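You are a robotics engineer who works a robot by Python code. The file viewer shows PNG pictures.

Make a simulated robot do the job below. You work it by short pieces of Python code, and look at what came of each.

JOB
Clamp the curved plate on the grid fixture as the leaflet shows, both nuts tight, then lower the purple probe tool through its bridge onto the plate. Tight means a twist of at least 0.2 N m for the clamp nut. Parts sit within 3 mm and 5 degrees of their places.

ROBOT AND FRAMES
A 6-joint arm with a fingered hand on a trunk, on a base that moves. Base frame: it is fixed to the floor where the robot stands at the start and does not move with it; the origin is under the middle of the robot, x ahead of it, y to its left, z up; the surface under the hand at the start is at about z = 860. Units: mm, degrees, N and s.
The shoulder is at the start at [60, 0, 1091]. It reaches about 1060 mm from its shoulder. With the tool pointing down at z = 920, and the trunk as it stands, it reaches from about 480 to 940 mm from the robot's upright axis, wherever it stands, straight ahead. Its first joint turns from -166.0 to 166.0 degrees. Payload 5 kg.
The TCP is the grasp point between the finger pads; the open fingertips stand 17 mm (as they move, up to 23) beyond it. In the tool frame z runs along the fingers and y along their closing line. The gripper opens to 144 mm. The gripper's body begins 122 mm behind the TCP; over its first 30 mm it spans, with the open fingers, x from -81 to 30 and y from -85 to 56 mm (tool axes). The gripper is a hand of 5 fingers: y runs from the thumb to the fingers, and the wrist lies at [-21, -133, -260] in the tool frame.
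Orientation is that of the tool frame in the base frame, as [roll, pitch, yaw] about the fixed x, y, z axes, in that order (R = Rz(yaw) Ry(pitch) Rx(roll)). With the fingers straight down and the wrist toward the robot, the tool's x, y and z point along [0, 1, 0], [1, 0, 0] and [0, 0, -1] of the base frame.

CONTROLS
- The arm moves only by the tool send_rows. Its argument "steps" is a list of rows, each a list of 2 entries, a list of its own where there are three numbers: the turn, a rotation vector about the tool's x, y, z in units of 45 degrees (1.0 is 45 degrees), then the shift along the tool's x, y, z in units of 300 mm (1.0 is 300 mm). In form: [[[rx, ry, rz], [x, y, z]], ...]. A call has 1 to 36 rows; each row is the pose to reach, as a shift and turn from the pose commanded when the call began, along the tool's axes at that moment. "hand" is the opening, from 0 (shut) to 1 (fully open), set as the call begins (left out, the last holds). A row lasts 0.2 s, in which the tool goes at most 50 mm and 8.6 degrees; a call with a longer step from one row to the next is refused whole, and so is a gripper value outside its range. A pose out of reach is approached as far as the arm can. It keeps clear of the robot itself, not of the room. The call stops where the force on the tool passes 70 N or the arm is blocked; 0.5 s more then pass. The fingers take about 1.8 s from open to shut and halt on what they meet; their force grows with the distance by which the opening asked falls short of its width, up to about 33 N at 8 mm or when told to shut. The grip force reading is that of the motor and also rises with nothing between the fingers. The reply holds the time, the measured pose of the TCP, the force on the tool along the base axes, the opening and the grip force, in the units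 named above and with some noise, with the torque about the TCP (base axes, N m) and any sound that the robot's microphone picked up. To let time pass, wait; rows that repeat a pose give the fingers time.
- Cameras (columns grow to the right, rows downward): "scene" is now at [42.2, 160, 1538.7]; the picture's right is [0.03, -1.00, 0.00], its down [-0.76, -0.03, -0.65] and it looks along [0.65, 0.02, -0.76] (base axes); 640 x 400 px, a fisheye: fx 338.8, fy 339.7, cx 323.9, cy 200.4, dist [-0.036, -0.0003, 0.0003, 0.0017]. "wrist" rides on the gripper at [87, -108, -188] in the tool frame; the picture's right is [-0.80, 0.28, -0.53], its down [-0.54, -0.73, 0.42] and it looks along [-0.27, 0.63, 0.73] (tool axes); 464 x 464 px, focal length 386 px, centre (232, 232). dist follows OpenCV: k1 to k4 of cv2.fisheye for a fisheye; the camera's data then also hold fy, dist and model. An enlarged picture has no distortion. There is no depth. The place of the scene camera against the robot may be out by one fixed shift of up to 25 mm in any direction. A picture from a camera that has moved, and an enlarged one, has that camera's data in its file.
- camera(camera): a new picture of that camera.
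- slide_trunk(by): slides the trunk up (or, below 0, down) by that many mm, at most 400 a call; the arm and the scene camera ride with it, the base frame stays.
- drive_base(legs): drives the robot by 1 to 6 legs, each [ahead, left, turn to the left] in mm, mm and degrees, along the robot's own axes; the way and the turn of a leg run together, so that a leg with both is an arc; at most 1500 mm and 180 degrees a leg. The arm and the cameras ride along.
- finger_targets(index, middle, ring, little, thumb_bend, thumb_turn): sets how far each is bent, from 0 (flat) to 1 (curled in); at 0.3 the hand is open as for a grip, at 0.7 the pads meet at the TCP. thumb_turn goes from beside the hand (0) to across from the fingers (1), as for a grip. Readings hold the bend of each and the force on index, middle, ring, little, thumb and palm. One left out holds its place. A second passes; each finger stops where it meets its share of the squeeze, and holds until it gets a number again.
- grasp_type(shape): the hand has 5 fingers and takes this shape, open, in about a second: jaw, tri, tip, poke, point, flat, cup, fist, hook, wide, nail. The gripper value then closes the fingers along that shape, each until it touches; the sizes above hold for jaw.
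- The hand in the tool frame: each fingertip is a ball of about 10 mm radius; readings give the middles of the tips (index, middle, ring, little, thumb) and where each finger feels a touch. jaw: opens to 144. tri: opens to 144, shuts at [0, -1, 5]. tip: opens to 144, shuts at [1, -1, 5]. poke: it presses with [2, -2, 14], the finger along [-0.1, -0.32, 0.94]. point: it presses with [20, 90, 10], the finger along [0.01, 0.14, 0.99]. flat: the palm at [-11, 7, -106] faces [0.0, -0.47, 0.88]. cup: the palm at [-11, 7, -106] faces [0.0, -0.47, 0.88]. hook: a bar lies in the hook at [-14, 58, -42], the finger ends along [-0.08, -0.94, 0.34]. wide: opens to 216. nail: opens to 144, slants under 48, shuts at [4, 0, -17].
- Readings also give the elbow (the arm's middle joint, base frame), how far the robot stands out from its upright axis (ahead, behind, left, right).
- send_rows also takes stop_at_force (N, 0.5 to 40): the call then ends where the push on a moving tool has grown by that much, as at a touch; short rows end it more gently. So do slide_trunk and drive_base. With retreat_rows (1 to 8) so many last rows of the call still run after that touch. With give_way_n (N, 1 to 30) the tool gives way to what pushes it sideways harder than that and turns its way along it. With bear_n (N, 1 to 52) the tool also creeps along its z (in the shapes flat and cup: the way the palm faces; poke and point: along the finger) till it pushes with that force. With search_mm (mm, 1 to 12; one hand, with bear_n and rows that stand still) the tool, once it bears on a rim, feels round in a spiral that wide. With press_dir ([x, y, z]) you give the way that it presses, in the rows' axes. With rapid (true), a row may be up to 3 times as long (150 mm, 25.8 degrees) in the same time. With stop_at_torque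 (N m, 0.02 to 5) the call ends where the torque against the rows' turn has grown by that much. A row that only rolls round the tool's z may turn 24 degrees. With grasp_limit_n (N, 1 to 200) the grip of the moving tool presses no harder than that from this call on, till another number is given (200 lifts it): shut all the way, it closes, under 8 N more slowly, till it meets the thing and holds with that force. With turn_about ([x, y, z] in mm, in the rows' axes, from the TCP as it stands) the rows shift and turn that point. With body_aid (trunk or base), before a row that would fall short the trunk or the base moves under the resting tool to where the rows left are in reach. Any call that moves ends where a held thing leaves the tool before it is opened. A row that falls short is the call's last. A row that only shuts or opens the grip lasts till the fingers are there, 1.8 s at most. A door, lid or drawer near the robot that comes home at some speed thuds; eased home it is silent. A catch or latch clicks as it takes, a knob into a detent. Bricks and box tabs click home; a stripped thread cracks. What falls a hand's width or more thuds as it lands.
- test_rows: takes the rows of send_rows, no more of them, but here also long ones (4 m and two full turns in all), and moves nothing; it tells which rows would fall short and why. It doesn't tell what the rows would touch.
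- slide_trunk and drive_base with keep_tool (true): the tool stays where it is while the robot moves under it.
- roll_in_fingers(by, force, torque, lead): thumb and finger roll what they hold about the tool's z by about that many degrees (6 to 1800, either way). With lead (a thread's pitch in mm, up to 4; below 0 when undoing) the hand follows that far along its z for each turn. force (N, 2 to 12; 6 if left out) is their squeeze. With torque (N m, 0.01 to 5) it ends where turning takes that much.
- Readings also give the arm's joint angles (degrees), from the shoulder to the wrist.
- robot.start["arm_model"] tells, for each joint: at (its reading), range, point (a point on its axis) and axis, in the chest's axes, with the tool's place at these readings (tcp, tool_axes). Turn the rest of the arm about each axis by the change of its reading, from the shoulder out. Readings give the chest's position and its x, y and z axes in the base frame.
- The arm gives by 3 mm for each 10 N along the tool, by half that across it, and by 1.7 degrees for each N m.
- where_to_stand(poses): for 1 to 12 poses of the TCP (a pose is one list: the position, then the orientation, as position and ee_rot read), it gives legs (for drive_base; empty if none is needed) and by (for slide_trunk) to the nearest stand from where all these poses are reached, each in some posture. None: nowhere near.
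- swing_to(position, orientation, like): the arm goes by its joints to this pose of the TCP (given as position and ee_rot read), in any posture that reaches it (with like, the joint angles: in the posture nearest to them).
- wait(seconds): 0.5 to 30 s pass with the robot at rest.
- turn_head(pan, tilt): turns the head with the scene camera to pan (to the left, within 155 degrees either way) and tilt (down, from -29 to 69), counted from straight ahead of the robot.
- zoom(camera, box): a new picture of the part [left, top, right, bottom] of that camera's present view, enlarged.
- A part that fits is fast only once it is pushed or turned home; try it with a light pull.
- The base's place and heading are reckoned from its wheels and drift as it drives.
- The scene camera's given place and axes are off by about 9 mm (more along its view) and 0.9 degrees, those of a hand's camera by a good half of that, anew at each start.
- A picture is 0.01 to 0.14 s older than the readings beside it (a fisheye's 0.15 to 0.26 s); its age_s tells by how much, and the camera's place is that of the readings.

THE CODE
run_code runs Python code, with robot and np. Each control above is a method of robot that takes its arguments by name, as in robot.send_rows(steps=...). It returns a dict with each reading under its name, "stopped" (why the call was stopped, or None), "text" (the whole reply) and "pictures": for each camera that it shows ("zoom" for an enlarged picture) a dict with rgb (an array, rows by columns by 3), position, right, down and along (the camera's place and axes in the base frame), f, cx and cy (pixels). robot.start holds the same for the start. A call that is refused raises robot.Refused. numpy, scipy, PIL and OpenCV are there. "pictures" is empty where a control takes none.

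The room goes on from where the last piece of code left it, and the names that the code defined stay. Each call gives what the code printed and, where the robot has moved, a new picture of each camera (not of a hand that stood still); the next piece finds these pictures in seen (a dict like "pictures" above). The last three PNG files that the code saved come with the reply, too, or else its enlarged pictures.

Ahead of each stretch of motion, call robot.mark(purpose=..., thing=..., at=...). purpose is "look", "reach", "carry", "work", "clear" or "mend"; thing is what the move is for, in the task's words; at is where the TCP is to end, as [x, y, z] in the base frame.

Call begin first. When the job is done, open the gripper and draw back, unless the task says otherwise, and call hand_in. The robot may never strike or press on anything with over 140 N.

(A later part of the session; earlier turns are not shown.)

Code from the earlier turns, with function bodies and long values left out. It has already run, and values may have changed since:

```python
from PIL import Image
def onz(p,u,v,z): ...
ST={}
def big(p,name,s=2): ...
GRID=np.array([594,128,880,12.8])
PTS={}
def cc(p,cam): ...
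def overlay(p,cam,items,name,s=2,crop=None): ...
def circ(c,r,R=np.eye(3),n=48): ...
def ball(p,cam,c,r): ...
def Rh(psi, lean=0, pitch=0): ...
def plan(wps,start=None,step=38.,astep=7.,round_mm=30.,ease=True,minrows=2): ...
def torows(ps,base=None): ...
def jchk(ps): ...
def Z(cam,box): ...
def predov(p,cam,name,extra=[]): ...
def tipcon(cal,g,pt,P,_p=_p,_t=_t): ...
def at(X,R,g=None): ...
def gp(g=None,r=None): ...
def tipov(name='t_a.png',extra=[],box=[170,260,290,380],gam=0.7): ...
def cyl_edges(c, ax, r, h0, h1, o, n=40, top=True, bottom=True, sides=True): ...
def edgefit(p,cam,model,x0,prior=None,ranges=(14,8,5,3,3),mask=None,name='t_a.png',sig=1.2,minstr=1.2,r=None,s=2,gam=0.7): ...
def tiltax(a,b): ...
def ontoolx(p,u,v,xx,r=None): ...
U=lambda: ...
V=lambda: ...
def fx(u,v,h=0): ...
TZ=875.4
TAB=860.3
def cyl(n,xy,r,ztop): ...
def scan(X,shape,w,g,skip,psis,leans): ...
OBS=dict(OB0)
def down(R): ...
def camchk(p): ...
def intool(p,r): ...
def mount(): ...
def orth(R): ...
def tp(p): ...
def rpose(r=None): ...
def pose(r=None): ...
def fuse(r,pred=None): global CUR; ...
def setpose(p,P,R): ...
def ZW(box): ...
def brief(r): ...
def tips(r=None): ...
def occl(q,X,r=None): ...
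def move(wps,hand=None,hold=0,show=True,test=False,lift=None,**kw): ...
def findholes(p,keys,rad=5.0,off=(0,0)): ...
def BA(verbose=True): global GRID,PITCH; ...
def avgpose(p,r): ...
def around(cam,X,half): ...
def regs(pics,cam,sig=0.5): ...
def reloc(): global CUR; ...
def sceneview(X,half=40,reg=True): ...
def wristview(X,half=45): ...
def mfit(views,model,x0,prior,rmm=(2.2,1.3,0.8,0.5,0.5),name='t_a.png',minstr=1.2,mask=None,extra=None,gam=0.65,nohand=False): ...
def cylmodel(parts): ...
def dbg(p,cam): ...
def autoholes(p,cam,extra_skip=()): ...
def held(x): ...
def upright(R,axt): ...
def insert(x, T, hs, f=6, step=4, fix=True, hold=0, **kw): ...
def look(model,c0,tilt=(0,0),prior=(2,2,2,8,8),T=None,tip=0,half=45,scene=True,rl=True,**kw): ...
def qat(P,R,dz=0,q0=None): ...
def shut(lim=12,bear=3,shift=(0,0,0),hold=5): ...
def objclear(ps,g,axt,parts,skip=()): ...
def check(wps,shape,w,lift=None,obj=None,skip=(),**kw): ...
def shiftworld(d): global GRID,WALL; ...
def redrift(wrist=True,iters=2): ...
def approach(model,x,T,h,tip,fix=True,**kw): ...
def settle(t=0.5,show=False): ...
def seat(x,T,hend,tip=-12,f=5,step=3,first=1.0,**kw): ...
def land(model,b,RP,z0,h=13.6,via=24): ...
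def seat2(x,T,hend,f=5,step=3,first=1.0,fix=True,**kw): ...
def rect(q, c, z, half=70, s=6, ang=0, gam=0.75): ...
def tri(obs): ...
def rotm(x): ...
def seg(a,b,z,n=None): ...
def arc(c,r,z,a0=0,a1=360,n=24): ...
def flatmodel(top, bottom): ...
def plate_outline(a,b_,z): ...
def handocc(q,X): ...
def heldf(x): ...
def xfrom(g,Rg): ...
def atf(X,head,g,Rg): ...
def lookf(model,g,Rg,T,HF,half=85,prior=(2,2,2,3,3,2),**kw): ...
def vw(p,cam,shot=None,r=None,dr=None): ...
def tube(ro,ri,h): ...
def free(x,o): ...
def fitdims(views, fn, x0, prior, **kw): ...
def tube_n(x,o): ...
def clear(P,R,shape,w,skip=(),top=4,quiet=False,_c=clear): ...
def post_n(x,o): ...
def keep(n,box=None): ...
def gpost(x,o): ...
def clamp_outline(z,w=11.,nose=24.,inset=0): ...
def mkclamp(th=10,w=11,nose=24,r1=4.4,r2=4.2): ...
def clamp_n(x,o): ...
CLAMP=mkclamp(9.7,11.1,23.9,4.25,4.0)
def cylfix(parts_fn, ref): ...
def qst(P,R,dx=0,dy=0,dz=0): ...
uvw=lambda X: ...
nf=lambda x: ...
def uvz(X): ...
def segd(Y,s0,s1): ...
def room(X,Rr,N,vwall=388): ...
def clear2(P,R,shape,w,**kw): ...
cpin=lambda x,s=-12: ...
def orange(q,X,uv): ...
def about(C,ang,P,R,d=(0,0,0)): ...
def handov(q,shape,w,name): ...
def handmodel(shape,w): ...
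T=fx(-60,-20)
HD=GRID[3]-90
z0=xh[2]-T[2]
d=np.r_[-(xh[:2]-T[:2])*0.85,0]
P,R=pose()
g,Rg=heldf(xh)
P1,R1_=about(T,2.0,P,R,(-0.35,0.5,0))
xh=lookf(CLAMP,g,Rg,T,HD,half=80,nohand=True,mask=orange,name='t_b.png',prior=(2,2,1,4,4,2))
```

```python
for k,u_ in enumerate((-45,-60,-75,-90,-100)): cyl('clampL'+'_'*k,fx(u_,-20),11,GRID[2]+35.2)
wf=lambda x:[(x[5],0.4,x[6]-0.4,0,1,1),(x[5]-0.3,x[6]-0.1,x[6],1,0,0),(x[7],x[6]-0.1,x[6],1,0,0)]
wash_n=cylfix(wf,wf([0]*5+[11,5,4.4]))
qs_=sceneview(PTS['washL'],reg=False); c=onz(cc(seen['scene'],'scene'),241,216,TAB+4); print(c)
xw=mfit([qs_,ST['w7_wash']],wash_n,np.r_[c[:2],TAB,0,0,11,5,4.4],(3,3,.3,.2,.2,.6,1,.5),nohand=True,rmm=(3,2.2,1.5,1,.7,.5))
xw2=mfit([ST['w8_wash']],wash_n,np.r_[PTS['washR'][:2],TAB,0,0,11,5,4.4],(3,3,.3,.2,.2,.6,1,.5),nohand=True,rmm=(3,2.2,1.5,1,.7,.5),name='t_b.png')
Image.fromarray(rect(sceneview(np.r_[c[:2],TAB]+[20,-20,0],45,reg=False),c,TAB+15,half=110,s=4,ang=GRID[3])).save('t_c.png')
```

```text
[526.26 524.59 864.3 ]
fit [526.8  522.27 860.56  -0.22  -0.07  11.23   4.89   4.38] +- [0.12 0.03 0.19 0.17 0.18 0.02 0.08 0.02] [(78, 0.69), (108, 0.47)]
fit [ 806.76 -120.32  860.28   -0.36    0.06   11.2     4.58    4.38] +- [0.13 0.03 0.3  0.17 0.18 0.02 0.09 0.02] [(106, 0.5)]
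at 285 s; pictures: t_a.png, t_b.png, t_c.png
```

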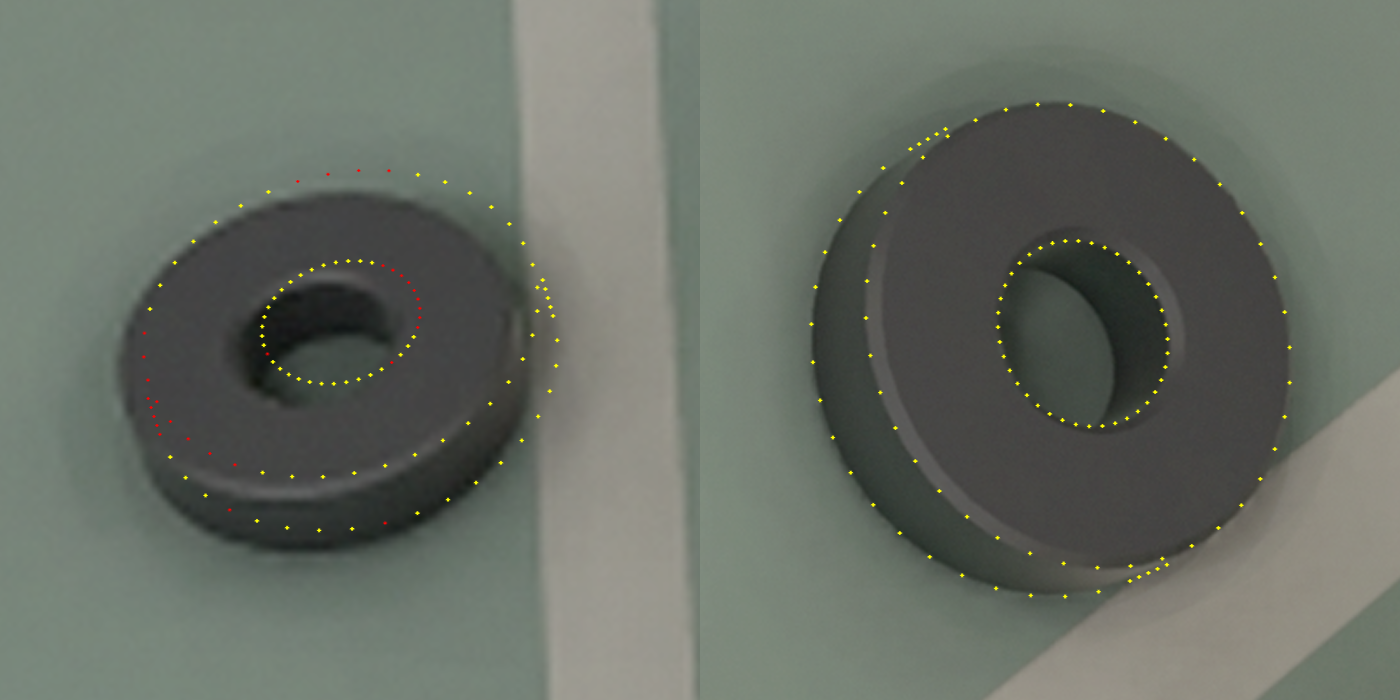

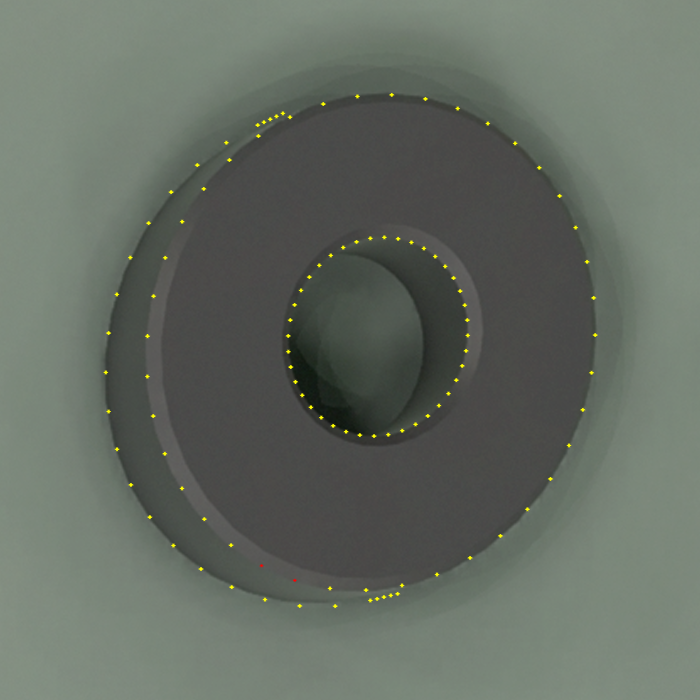

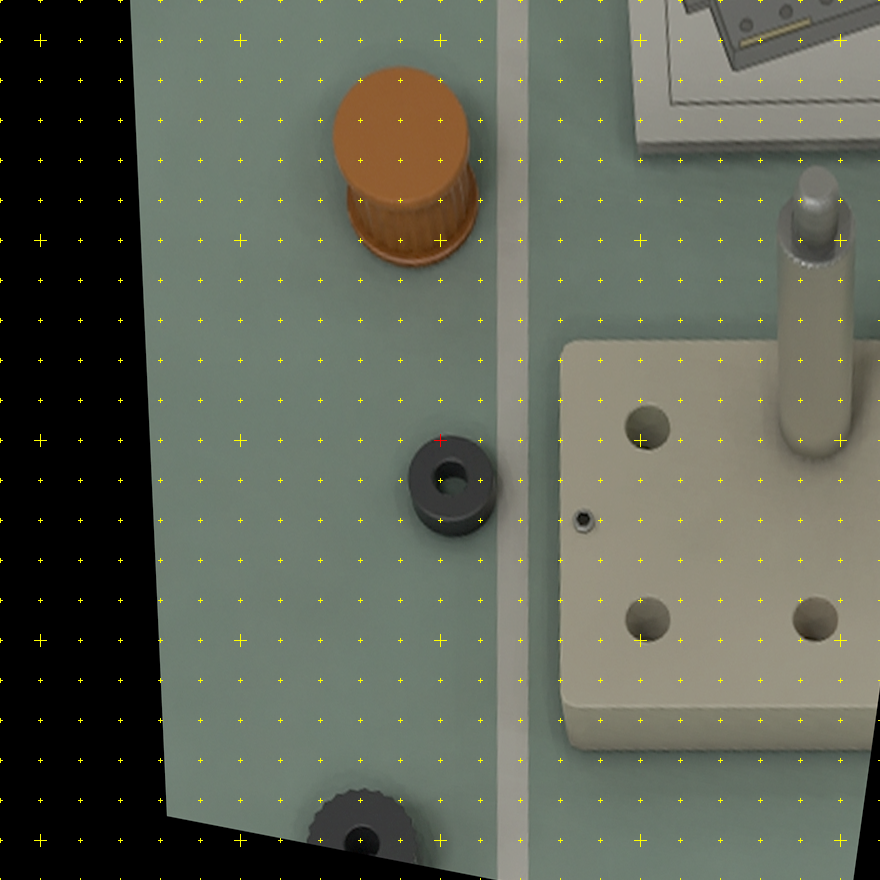

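```python
WASH=cylmodel([(11.15,0.4,4.5,0,1,1),(10.85,4.8,4.9,1,0,0),(4.4,4.7,4.8,1,0,0)])
b=np.array([526.0,523.2,TAB]); PTS['washL']=b
cyl('cap',b+V()*74-U()*8,17,TAB+18); cyl('knutL',b-V()*101-U()*20,15,TAB+15)
for k,v_ in enumerate(np.arange(20,-64,-6)): cyl('tray'+'_'*k,b+V()*v_+U()*35,5,TZ)
print([(ps,)+clear(*at(b+[0,0,10],Rh(ps,0,2.5)),'nail',32,quiet=True) for ps in range(-25,30,5)])
RP=Rh(-8,0,2.5); P,R=pose()
wps=[(P+[-3,20,72],R),at([b[0]+4,b[1]-90,992],RP),at([b[0],b[1],TAB+90],RP),at([b[0],b[1],TAB+27],RP)]
lf=[0,1,6,18,38,58]
ok=check(wps,'nail',32,lift=lf,skip=('clampL','studL','sleeveL','plate','gL'),round_mm=20)
if ok:
    robot.mark(purpose='clear',thing='second orange clamp',at=[float(v) for v in P+[0,0,58]])
    move([],lift=lf,hand=0.228)
    robot.mark(purpose='reach',thing='black washer',at=[float(v) for v in at(b+[0,0,10.5],RP)[0]])
    move(wps,round_mm=20); settle()
    x=look(WASH,b,prior=(2,2,.25,.3,.3),rl=False,scene=False,nohand=True); print(x[:3]-gp(),x[:3]-tips()[[0,4]].mean(0))
```

```text
[(-25, -0.5, 'tray', 'idx0'), (-20, 2.1, 'p1', 'lit1'), (-15, -1.0, 'p1', 'lit1'), (-10, -1.6, 'p1', 'lit2'), (-5, -0.8, 'p1', 'lit2'), (0, 2.4, 'p1', 'lit2'), (5, 0.1, 'cap', 'idx1'), (10, -2.5, 'cap', 'idx1'), (15, -4.1, 'cap', 'idx1'), (20, -4.5, 'cap', 'idx1'), (25, -4.0, 'cap', 'idx1')]
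hand (-0.1, 'p1', 'lit1') at 58 / 59 end (-0.1, 'p1', 'lit1') obj None
q min [-53. -26. 117. -64.  28. -45.   0.] max [  6.   3. 139.  18.  62.  79.   0.] end [-53.   3. 121. -64.  55.  79.   0.]
19 every row is in reach
t 287.5 pos [561.6, 194.5, 958.5] F [-0.8, -0.4, -0.7] T [-0.03, -0.01, 0.0] w 33.7 gf 0.1 ff [0.1, 0.0, 0.0, 0.1, 0.0, 0.1]
   rows 6 miss [-0.34 -0.31  0.51] [-0.07 -0.07  0.  ] q [5.9, -24.5, 0.0, 133.3, 8.6, 38.7, -40.6]
t 290.7 pos [526.0, 521.2, 870.7] F [0.0, 1.0, -0.5] T [-0.01, 0.0, 0.03] w 33.7 gf 0.1 ff [0.0, 0.0, 0.0, 0.0, 0.0, 0.0]
   rows 13 miss [-0.98  1.16  0.15] [-0.06 -0.04 -0.1 ] q [-53.6, 3.0, 0.0, 120.8, -64.5, 55.1, 79.4]
fit [525.09 522.36 860.58  -0.2    0.32] +- [0.13 0.13 0.22 0.24 0.23] [(86, 0.7)]
[  0.62  -2.55 -26.94] [ -0.75  -1.2  -27.11]
at 291 s; pictures: scene, wrist, t_a.png
```

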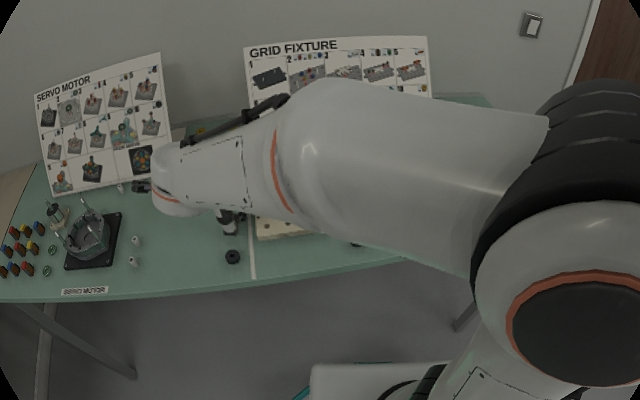

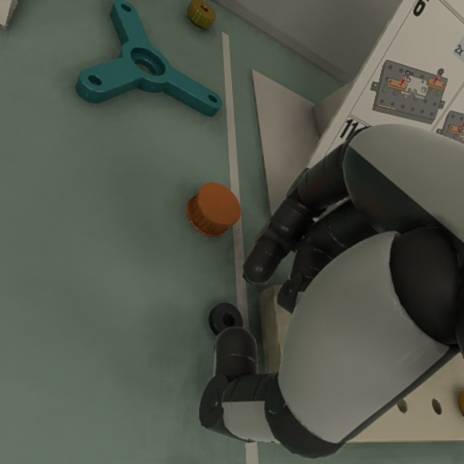

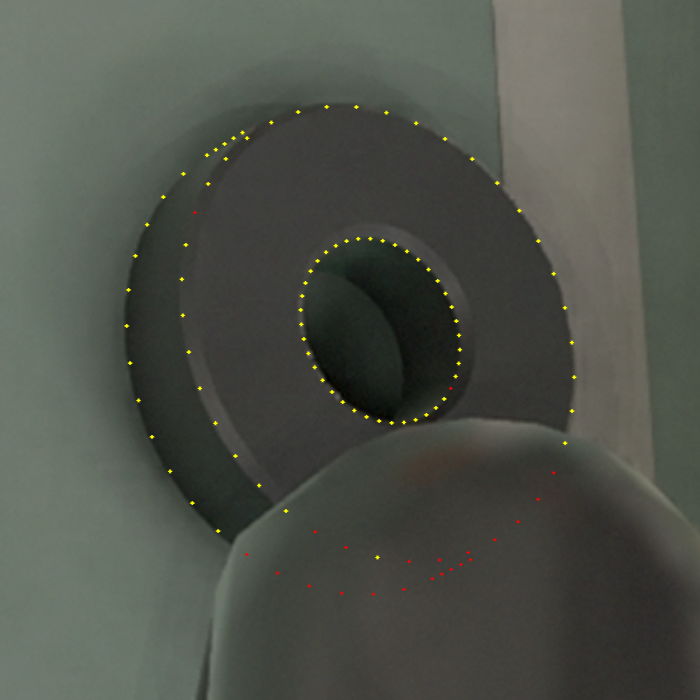

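```python
b=x[:3].copy(); b[2]=TAB; GW=np.array([3.0,-1.2,-17.])
OBS['p1']; print(OBS['p1'],OBS['p1_'])
for ln in (0,5,8,12,16):
    print(ln,[(ps,)+clear(*at(b+[0,0,10.5],Rh(ps,ln,2.5),GW),'nail',32,quiet=True) for ps in (-15,-10,-5,0,5)])
pz=ZW([180,160,300,280]); Image.fromarray(rect(cc(pz,'wrist'),b+V()*60,TAB+1,half=45,s=7,ang=GRID[3])).save('t_a.png')
keep('w10_gap',[170,0,400,230]); big(ST['w10_gap'],'t_b.png',2)
```

```text
(array([552.14, 433.83]), 8.2, 926.4) (array([552.14, 433.83]), 4, 936.4)
0 [(-15, -0.2, 'p1', 'lit1'), (-10, -1.0, 'p1', 'lit2'), (-5, -0.4, 'p1', 'lit2'), (0, 2.3, 'p1', 'lit2'), (5, 1.2, 'cap', 'idx1')]
5 [(-15, 2.7, 'p1', 'lit1'), (-10, 2.8, 'p1', 'lit1'), (-5, 4.7, 'p1', 'lit2'), (0, 3.6, 'cap', 'idx1'), (5, 0.5, 'cap', 'idx1')]
8 [(-15, 4.8, 'p1', 'lit1'), (-10, 5.3, 'p1', 'lit1'), (-5, 6.6, 'cap', 'idx1'), (0, 3.0, 'cap', 'idx1'), (5, 0.1, 'cap', 'idx1')]
12 [(-15, 6.1, 'tray', 'idx0'), (-10, 8.9, 'p1', 'lit1'), (-5, 5.6, 'cap', 'idx1'), (0, 2.4, 'cap', 'idx1'), (5, -0.5, 'cap', 'idx1')]
16 [(-15, 6.3, 'tray', 'idx0'), (-10, 8.2, 'cap', 'idx1'), (-5, 4.5, 'cap', 'idx1'), (0, 1.6, 'cap', 'idx1'), (5, -1.0, 'cap', 'idx1')]
at 291 s; pictures: t_a.png, t_b.png
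```

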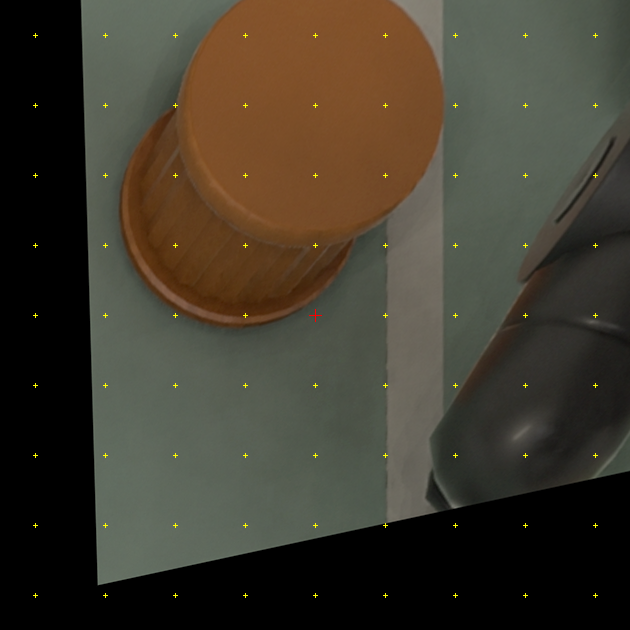

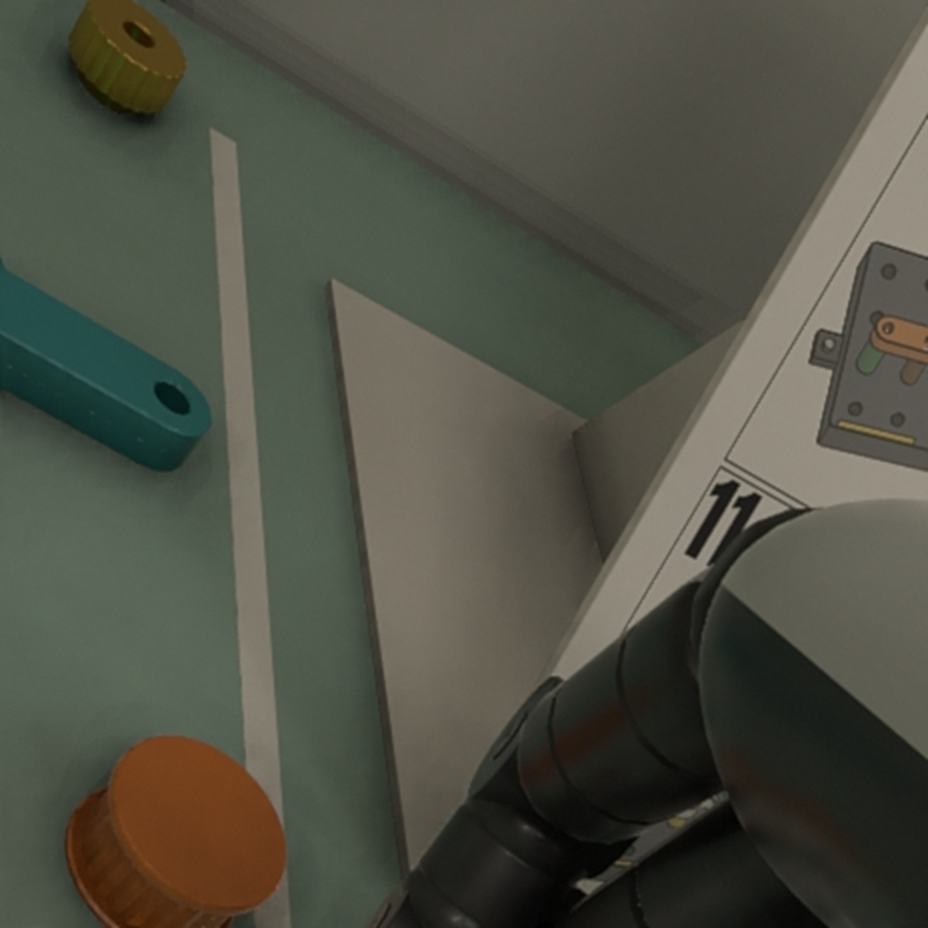

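```python
_check=check
def check(wps,shape,w,lift=None,obj=None,skip=(),need=3.0,**kw):
    base=pose(); pre=[(base[0]+[0,0,h],base[1]) for h in (lift or [])]
    ps=pre+plan(wps,start=pre[-1] if pre else base,step=8,astep=1.5,**{k:v for k,v in kw.items() if k=='round_mm'})
    c=min(clear(P_,R_,shape,w,skip,quiet=True)[0] for P_,R_ in ps)
    return _check(wps,shape,w,lift=lift,obj=obj,skip=skip,**kw) and c>=need
RP=Rh(-8,10,2.5); G=GW
r=move([at(b+[0,0,21],RP),at(b+[0,0,9.5],RP)],step=4.5,astep=3.5,round_mm=2,stop_at_force=3)
print(tips()[[0,4]]-b, r['finger forces'])
if tips()[[0,4],2].min()-TAB<13.5:
    r=shut(lim=9,bear=3); print(tips()[[0,4]]-b)
    robot.mark(purpose='carry',thing='black washer',at=[float(v) for v in at(fx(-60,-20,47),RP)[0]])
    r=move([],lift=[1.5,4,8])
    x=look(WASH,b+[0,0,7],prior=(2,2,1.5,6,6),rl=False,scene=False,nohand=True); print(held(x))
```

```text
t 293.4 pos [527.7, 514.2, 856.8] F [0.5, 0.0, 0.6] T [-0.01, -0.02, -0.01] w 33.2 gf 0.1 ff [0.4, 0.0, 0.0, 0.0, 0.0, 0.1]
   | touch: [[8.2, 21.4, -5.1], -, -, -, -]
   | stopped in row 8: the force on the tool changed by as much as was asked; the commanded pose now lies on the row's line, as far along as the tool got
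   rows 8 miss [ 1.51 -2.06  3.15] [ 0.1  -0.01  0.1 ] q [-55.6, 9.1, 0.0, 115.6, -67.3, 64.8, 71.9]
[[ 29.32  -6.09  13.02]
 [-24.5    1.41  12.64]] [0.4, 0.0, 0.0, 0.0, 0.0, 0.1]
t 295.9 pos [527.5, 514.5, 857.0] F [-0.7, 0.5, 2.7] T [0.0, -0.02, 0.01] w 13.3 gf 5.0 ff [4.3, 0.0, 0.0, 0.0, 4.8, 0.1]
   | mean force: [-0.13, -0.56, 3.43]
   | touch: [[6.3, 7.9, -9.7], -, -, -, [5.9, -13.4, -8.5]]
   rows 6 miss [-0.2  0.3  0.2] [ 0.13  0.18 -0.03] q [-55.6, 9.0, 0.0, 115.5, -67.2, 64.8, 71.7]
[[ 18.04  -3.18  12.48]
 [-17.99   0.92  13.19]]
t 296.9 pos [528.3, 514.4, 863.7] F [0.1, -0.7, 0.1] T [0.01, 0.02, -0.02] w 11.2 gf 9.4 ff [7.4, 0.0, 0.0, 0.1, 7.1, 0.2]
   | touch: [[7.1, 8.9, -5.9], -, -, -, [7.0, -12.6, -6.9]]
   rows 3 miss [ 0.4  -0.05 -0.65] [0. 0. 0.] q [-55.5, 8.4, 0.0, 115.1, -66.9, 65.6, 70.5]
fit [526.41 523.67 868.15   3.47   0.35] +- [0.39 0.45 0.57 0.39 0.33] [(86, 0.55)]
(array([ 8.15, -2.53, -5.37]), array([-0.16,  0.1 , -0.98]))
at 297 s; pictures: scene, wrist, t_a.png
```

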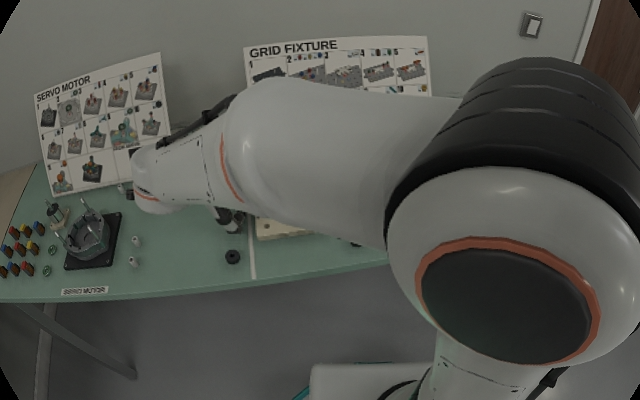

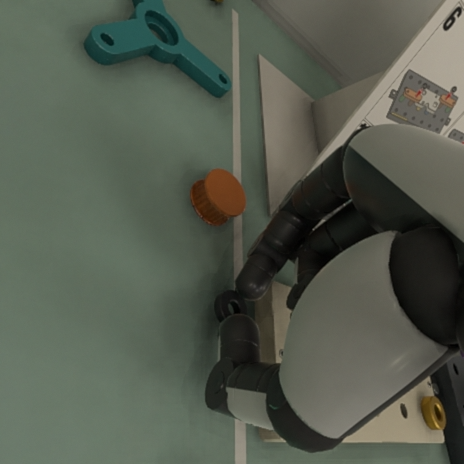

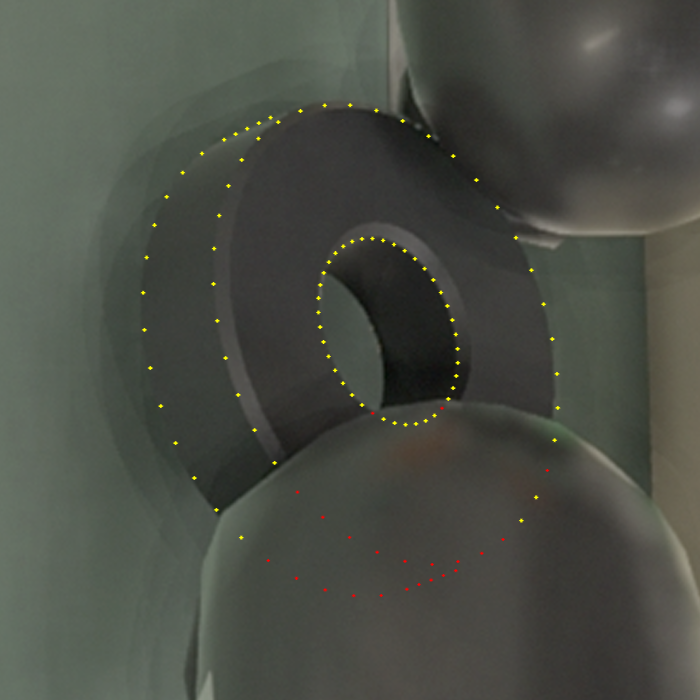

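```python
g,axt=held(x); g=g+np.array([0,0.3,0.5]); T=fx(-60,-20); P,R=pose(); RE=upright(Rh(50,10,2.5),axt)
wps=[(P+[-2,3,30],R),(P+[0,0,92],R),at(fx(-290,-15,105),Rh(10,10,2.5),g),at(T+[-6,40,90],RE,g),at(T+[0,0,80],RE,g),at(T+[0,0,59],RE,g)]
ok=check(wps,'nail',12,obj=(g,axt,[(11,-1)]),round_mm=20,skip=('tray',))
if ok:
    r=move(wps,round_mm=20); MISS=pose()[0]-wps[-1][0]; settle()
    x=look(WASH,gp(g),T=T,prior=(2,2,1.5,5,5),nohand=True)
```

```text
hand (9.1, 'p1', 'lit1') at 0 / 64 end (9.6, 'studL', 'th0') obj (3.5, 'studL')
q min [ -56.  -27.  109.  -66.   38. -116.    0.] max [ 19.   8. 133.  34.  75.  68.   0.] end [  19.  -14.  129.   34.   59. -116.    0.]
16 every row is in reach
t 300.8 pos [571.9, 178.3, 935.1] F [0.2, -0.2, -0.1] T [-0.02, -0.05, -0.01] w 10.6 gf 8.9 ff [8.3, 0.0, 0.0, 0.0, 7.9, 0.0]
   | touch: [[7.4, 8.8, -6.2], -, -, -, [7.7, -13.0, -7.8]]
   rows 16 miss [ 0.48 -0.36 -0.07] [-0.06 -0.04 -0.19] q [18.9, -13.6, 0.0, 129.1, 33.9, 58.8, -115.5]
wrist holes 6 shot [ 0.8   0.04 -0.35 -0.04  0.02 -0.02] rms 0.09
  tool moved by [ 0.76 -0.14 -0.42]
scene holes 6 shot [ 0.13 -0.19  0.18 -0.03 -0.   -0.03] rms 0.115
fit [564.08 183.08 936.2   -1.42  -3.48] +- [0.12 0.04 0.11 0.2  0.36] [(87, 0.7), (103, 0.37)]
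  ref-T [ 1.58  0.42 56.67] tip-T [ 1.58  0.42 56.67] in tool [ 8.38 -1.81 -3.  ]
at 301 s; pictures: scene, wrist, t_a.png
```

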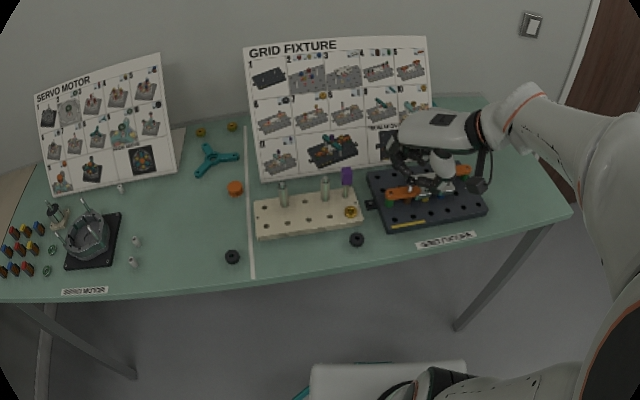

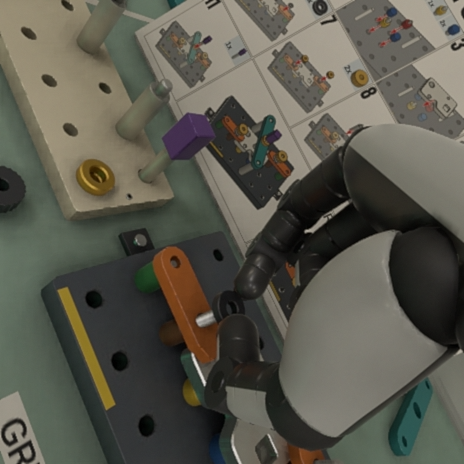

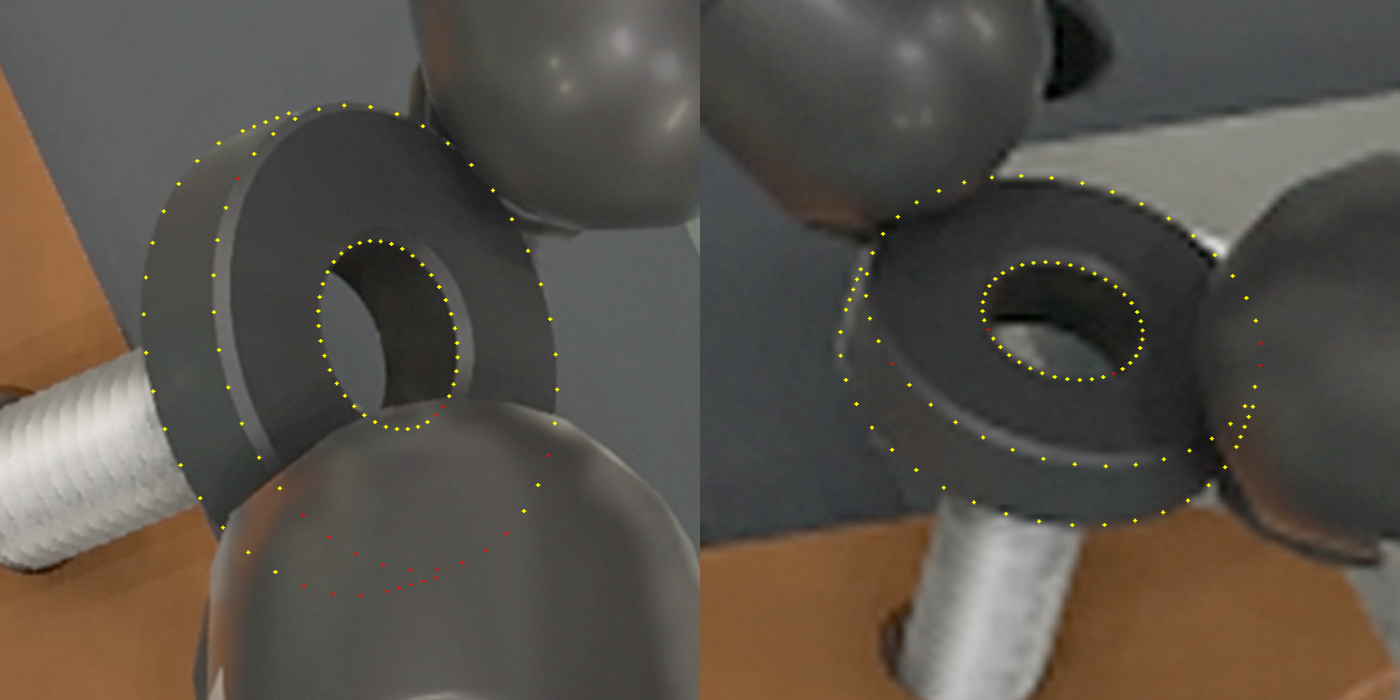

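```python
P,R=pose(); g,axt=held(x); d=np.array([-1.0,-0.55,0])
r=move([(P+d+[0,0,-0.8],R),(P+d+[0,0,-20.7],R)],step=3.5,round_mm=0.4,stop_at_force=3)
settle(); x=look(WASH,gp(g),T=T,prior=(2,2,1.5,5,5),nohand=True)
```

```text
t 302.7 pos [570.7, 179.2, 933.5] F [0.4, 0.1, 1.3] T [0.0, 0.03, -0.02] w 10.1 gf 9.3 ff [9.0, 0.0, 0.1, 0.1, 8.2, 0.0]
   | touch: [[7.3, 8.2, -4.7], -, -, -, [7.7, -12.4, -6.9]]
   | stopped in row 4: the force on the tool changed by as much as was asked; the commanded pose now lies on the row's line, as far along as the tool got
   rows 9 miss [-0.37  0.76 19.43] [-0.1  -0.01  0.26] q [19.1, -13.6, 0.0, 129.5, 34.1, 59.0, -116.5]
wrist holes 4 shot [-0.58 -0.39 -1.39 -0.04  0.12 -0.03] rms 0.115
  tool moved by [-0.91 -0.59 -1.78]
scene holes 6 shot [ 0.1  -0.2   0.18 -0.03 -0.   -0.02] rms 0.105
fit [561.57 182.56 933.64  -6.07  -2.51] +- [0.12 0.04 0.11 0.24 0.46] [(85, 0.59), (106, 0.6)]
  ref-T [-0.94 -0.09 54.1 ] tip-T [-0.94 -0.09 54.1 ] in tool [ 8.4  -1.99 -3.5 ]
at 303 s; pictures: scene, wrist, t_a.png
```

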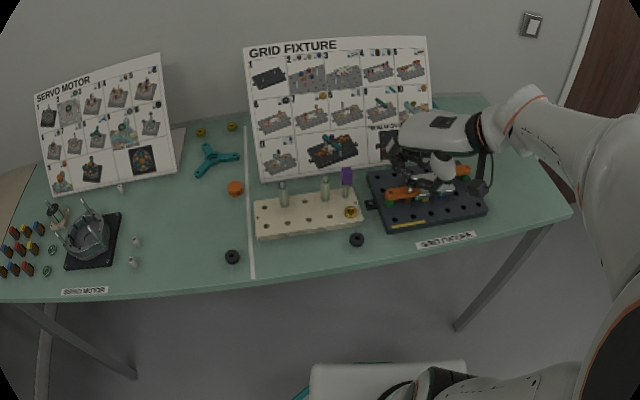

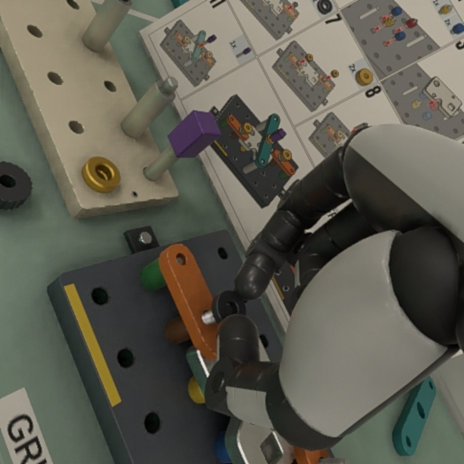

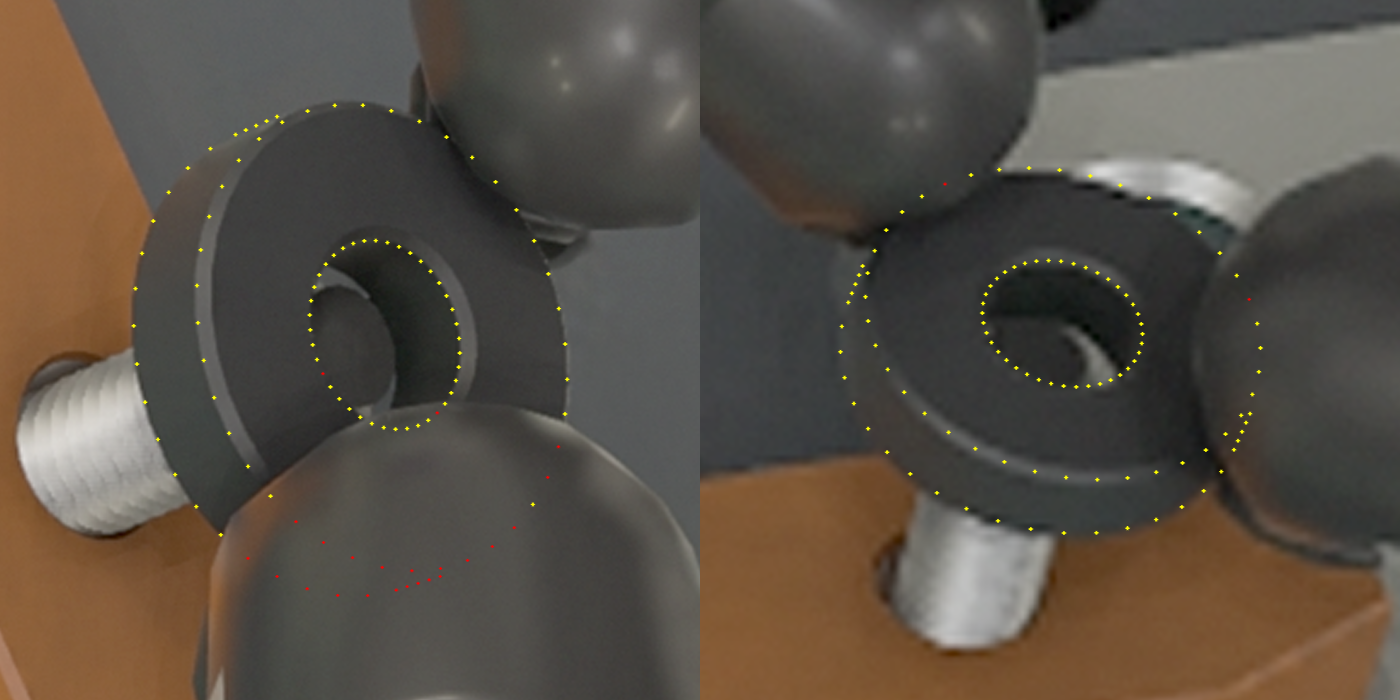

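```python
P,R=pose(); g,axt=held(x); d=np.array([0.9,0.1,0])
r=move([(P+d+[0,0,0.2],R),(P+d+[0,0,-18.0],R)],step=3,round_mm=0.3,stop_at_force=3)
settle(); x=look(WASH,gp(g),T=T,tilt=(-3,-2),prior=(2,2,1.5,5,5),nohand=True)
```

```text
t 305.2 pos [570.5, 178.5, 914.6] F [1.4, 0.4, 0.9] T [0.02, 0.0, 0.02] w 10.0 gf 9.4 ff [9.4, 0.0, 0.0, 0.0, 8.6, 0.0]
   | touch: [[7.7, 8.9, -6.0], -, -, -, [7.8, -13.0, -7.4]]
   rows 9 miss [-0.09 -0.11  0.44] [ 0.05 -0.02  0.01] q [19.0, -12.2, 0.0, 130.8, 36.4, 57.0, -118.5]
wrist holes 4 shot [ 0.32 -0.16 -0.19 -0.01 -0.02 -0.02] rms 0.05
  tool moved by [ 0.37 -0.24 -0.15]
scene holes 6 shot [ 0.24 -0.28  0.08 -0.04  0.01 -0.01] rms 0.115
fit [562.89 182.81 915.53   0.75  -5.32] +- [0.12 0.04 0.11 0.26 0.41] [(84, 1.49), (102, 0.56)]
  ref-T [ 0.39  0.15 35.99] tip-T [ 0.39  0.15 35.99] in tool [ 8.73 -1.48 -2.87]
at 306 s; pictures: scene, wrist, t_a.png
```

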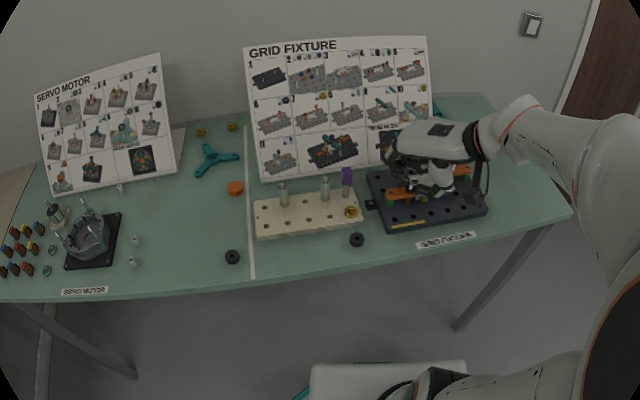

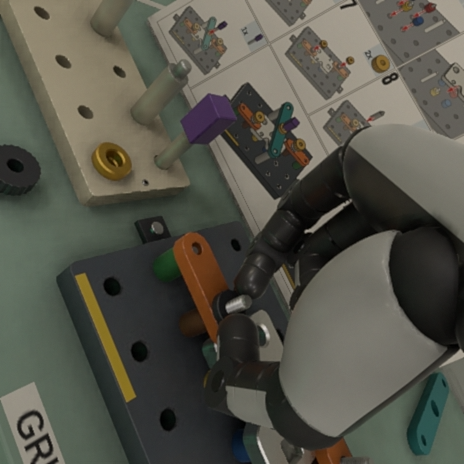

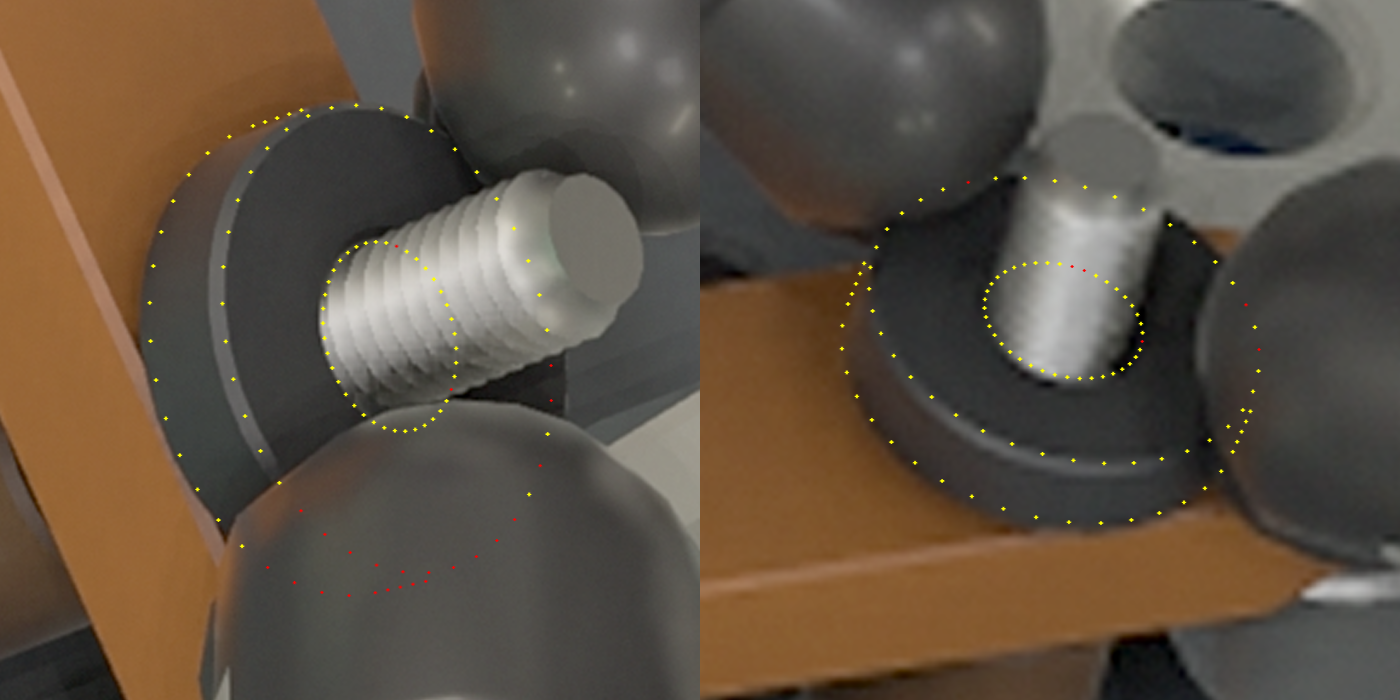

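```python
cyl('washerL',fx(-60,-20),11.2,GRID[2]+40.2); OBS.pop('washR',None)
b=np.array([806.8,-120.3,TAB]); RP=Rh(30,0,2.5); P,R=pose()
print(clear(*at(b+[0,0,10],RP),'nail',32))
wps=[(P+[35,-45,62],R),at([b[0]-50,b[1]+55,975],RP),at([b[0],b[1],TAB+62],RP),at([b[0],b[1],TAB+27],RP)]
lf=[0,0,2,10,26,44]
ok=check(wps,'nail',32,lift=lf,skip=('clampL','studL','sleeveL','plate','gL','washerL'),round_mm=20)
if ok:
    robot.mark(purpose='clear',thing='black washer',at=[float(v) for v in P+[0,0,44]])
    move([],lift=lf,hand=0.228)
    robot.mark(purpose='reach',thing='second black washer',at=[float(v) for v in at(b+[0,0,10.5],RP)[0]])
    move(wps,round_mm=20); settle()
    x=look(WASH,b,prior=(2,2,.25,.3,.3),rl=False,scene=False,nohand=True); print(x[:3]-gp(),x[:3]-tips()[[0,4]].mean(0))
```

```text
(51.8, 'knutR', 'th0')
(51.8, 'knutR', 'th0')
hand (42.1, 'studR', 'th0') at 22 / 64 end (52.5, 'knutR', 'th0') obj None
q min [  19.  -15.   57.   17.   57. -118.    0.] max [ 35.  46. 131.  36.  77. -98.   0.] end [  35.   46.   58.   19.   74. -100.    0.]
20 every row is in reach
t 308.5 pos [570.5, 178.2, 957.4] F [-0.5, -0.1, 0.5] T [0.01, -0.01, -0.02] w 33.4 gf 0.1 ff [0.1, 0.0, 0.1, 0.1, 0.0, 0.0]
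   rows 6 miss [-0.21 -0.03 -0.42] [-0.01 -0.04  0.01] q [19.1, -14.8, 0.0, 126.8, 30.8, 62.1, -113.7]
t 312.4 pos [808.6, -119.9, 868.9] F [-0.2, -0.3, 0.3] T [0.0, 0.03, 0.02] w 33.4 gf 0.0 ff [0.0, 0.0, 0.0, 0.0, 0.1, 0.0]
   rows 14 miss [-0.69  1.01 -0.73] [ 0.09  0.05 -0.05] q [34.9, 45.1, 0.0, 59.7, 19.8, 73.9, -100.6]
fit [ 807.53 -120.24  860.56   -0.45    0.15] +- [0.18 0.03 0.22 0.21 0.25] [(84, 0.5)]
[  1.74  -1.43 -25.69] [  1.31  -1.5  -25.61]
at 313 s; pictures: scene, wrist, t_a.png
```

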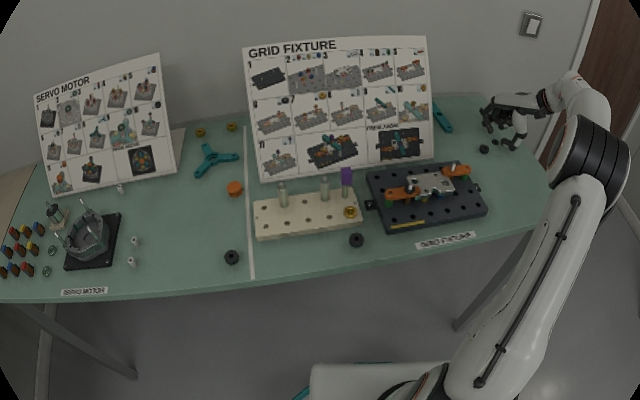

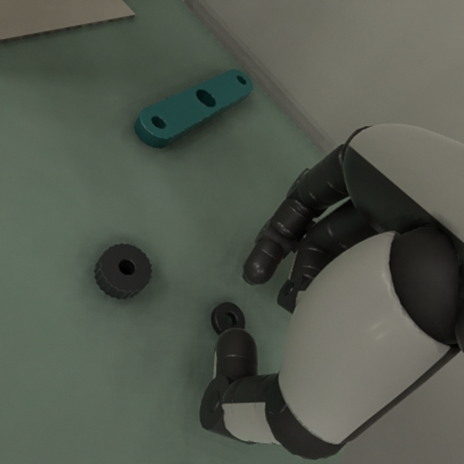

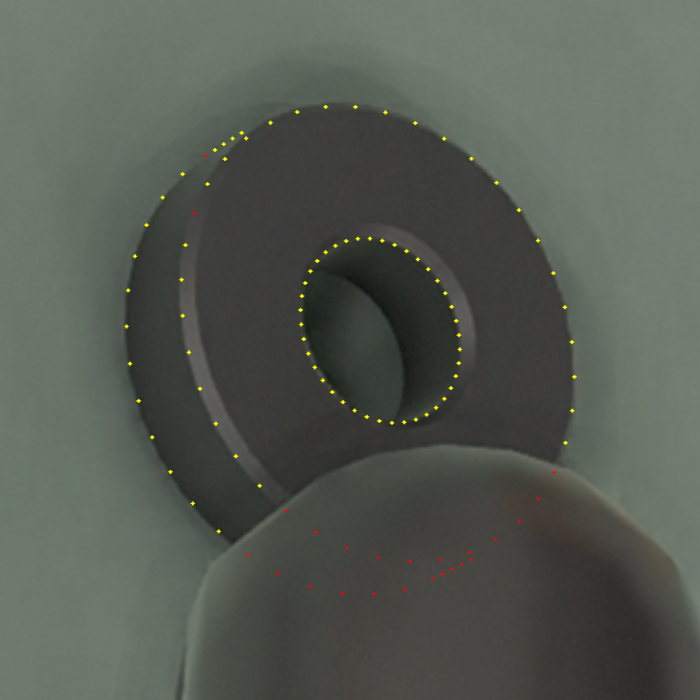

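```python
b=x[:3]+[-0.4,0.5,0]; b[2]=TAB
r=move([at(b+[0,0,20],RP),at(b+[0,0,9.0],RP)],step=4.5,round_mm=2,stop_at_force=3)
print(tips()[[0,4]]-b, r['finger forces'])
if tips()[[0,4],2].min()-TAB<12.5:
    r=shut(lim=9,bear=3); print(tips()[[0,4]]-b)
    robot.mark(purpose='carry',thing='second black washer',at=[float(v) for v in at(fx(60,20,47),RP)[0]])
    r=move([],lift=[1.5,4,8])
    x=look(WASH,b+[0,0,7],prior=(2,2,1.,6,6),rl=False,scene=False,nohand=True); print(held(x))
    g,axt=held(x); g=g+(np.array([83,-107,-185.])/185)*(-(-3.2-g[2])); print(g)
    T=fx(60,20); P,R=pose(); RE=upright(Rh(30,0,2.5),axt)
    wps=[(P+[-6,6,45],R),(P+[-60,70,92],R),at(T+[20,-22,85],RE,g),at(T+[0,0,77],RE,g),at(T+[0,0,58.5],RE,g)]
    ok=check(wps,'nail',12,obj=(g,axt,[(11,-1)]),round_mm=20)
    if ok and min(r['finger forces'][0],r['finger forces'][4])>4 and r['gripper_width']>9 and abs(g[0]-3)<5:
        r=move(wps,round_mm=20); MISS=pose()[0]-wps[-1][0]; settle()
        x=look(WASH,gp(g),T=T,prior=(2,2,1.5,5,5),nohand=True)
```

```text
t 315.1 pos [809.7, -121.7, 855.0] F [0.1, -1.5, 2.0] T [-0.02, 0.09, -0.02] w 33.4 gf 0.1 ff [0.0, 0.0, 0.1, 0.1, 2.0, 0.0]
   | touch: [-, -, -, -, [2.5, -28.0, -7.0]]
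   | stopped in row 7: the force on the tool changed by as much as was asked; the commanded pose now lies on the row's line, as far along as the tool got
   rows 7 miss [-0.61 -0.33  2.63] [0.12 0.19 0.1 ] q [34.9, 46.1, 0.0, 59.9, 20.6, 72.8, -101.1]
[[ 23.42  13.53  11.91]
 [-23.68 -14.12  11.22]] [0.0, 0.0, 0.1, 0.1, 2.0, 0.0]
t 317.4 pos [809.8, -122.1, 854.8] F [0.6, 0.0, 3.4] T [0.01, 0.0, 0.04] w 14.1 gf 4.8 ff [4.8, 0.0, 0.0, 0.0, 4.3, 0.1]
   | mean force: [0.37, 0.01, 3.27]
   | touch: [[5.0, 7.7, -10.7], -, -, -, [1.9, -13.6, -9.1]]
   rows 6 miss [ 0.1 -0.4 -0.2] [ 0.05 -0.09 -0.1 ] q [34.9, 46.2, 0.0, 59.9, 20.7, 72.8, -101.2]
[[ 13.11   8.57  10.76]
 [-17.81 -10.21  11.68]]
t 318.5 pos [810.5, -121.6, 859.9] F [-0.1, 0.3, -0.7] T [-0.03, -0.02, -0.01] w 12.1 gf 8.7 ff [7.2, 0.0, 0.0, 0.0, 6.9, 0.0]
   | touch: [[1.8, 7.9, -8.4], -, -, -, [2.4, -13.4, -6.8]]
   rows 3 miss [ 0.35  0.25 -1.45] [-0.  0.  0.] q [35.0, 46.0, 0.0, 59.3, 20.1, 73.6, -100.9]
fit [ 806.06 -120.12  866.77    4.65    4.05] +- [0.48 0.05 0.55 0.4  0.46] [(80, 0.6)]
(array([ 3.56, -2.44, -5.52]), array([ 0.02,  0.15, -0.99]))
[ 2.52 -1.1  -3.2 ]
hand (10.2, 'studR', 'th0') at 44 / 45 end (10.2, 'studR', 'th0') obj (3.0, 'studR')
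q min [  31.   -0.   59.   18.   61. -107.    0.] max [ 35.  45. 117.  37.  76. -98.   0.] end [  31.    0.  117.   37.   61. -107.    0.]
12 every row is in reach
t 322.0 pos [629.6, 72.9, 933.8] F [0.6, 0.4, 0.1] T [-0.01, 0.0, -0.04] w 10.8 gf 9.1 ff [8.0, 0.0, 0.0, 0.1, 7.7, 0.0]
   | touch: [[1.3, 9.3, -6.6], -, -, -, [3.0, -12.8, -7.6]]
   rows 12 miss [-0.62 -0.18 -0.59] [ 0.03 -0.02 -0.04] q [30.8, 0.2, 0.0, 116.8, 36.9, 60.8, -106.9]
wrist holes 6 shot [ 0.08 -0.48 -0.63 -0.07  0.04 -0.03] rms 0.145
  tool moved by [-0.04 -0.78 -0.72]
scene holes 1 shot [-0.02 -0.13  0.06 -0.04 -0.01 -0.03] rms 0.015
fit [626.41  73.75 937.37  -4.74   1.01] +- [0.12 0.04 0.12 0.28 0.44] [(83, 0.46), (94, 0.36)]
  ref-T [-1.86 -0.85 57.84] tip-T [-1.86 -0.85 57.84] in tool [ 3.12 -1.64 -4.27]
at 323 s; pictures: scene, wrist, t_a.png
```

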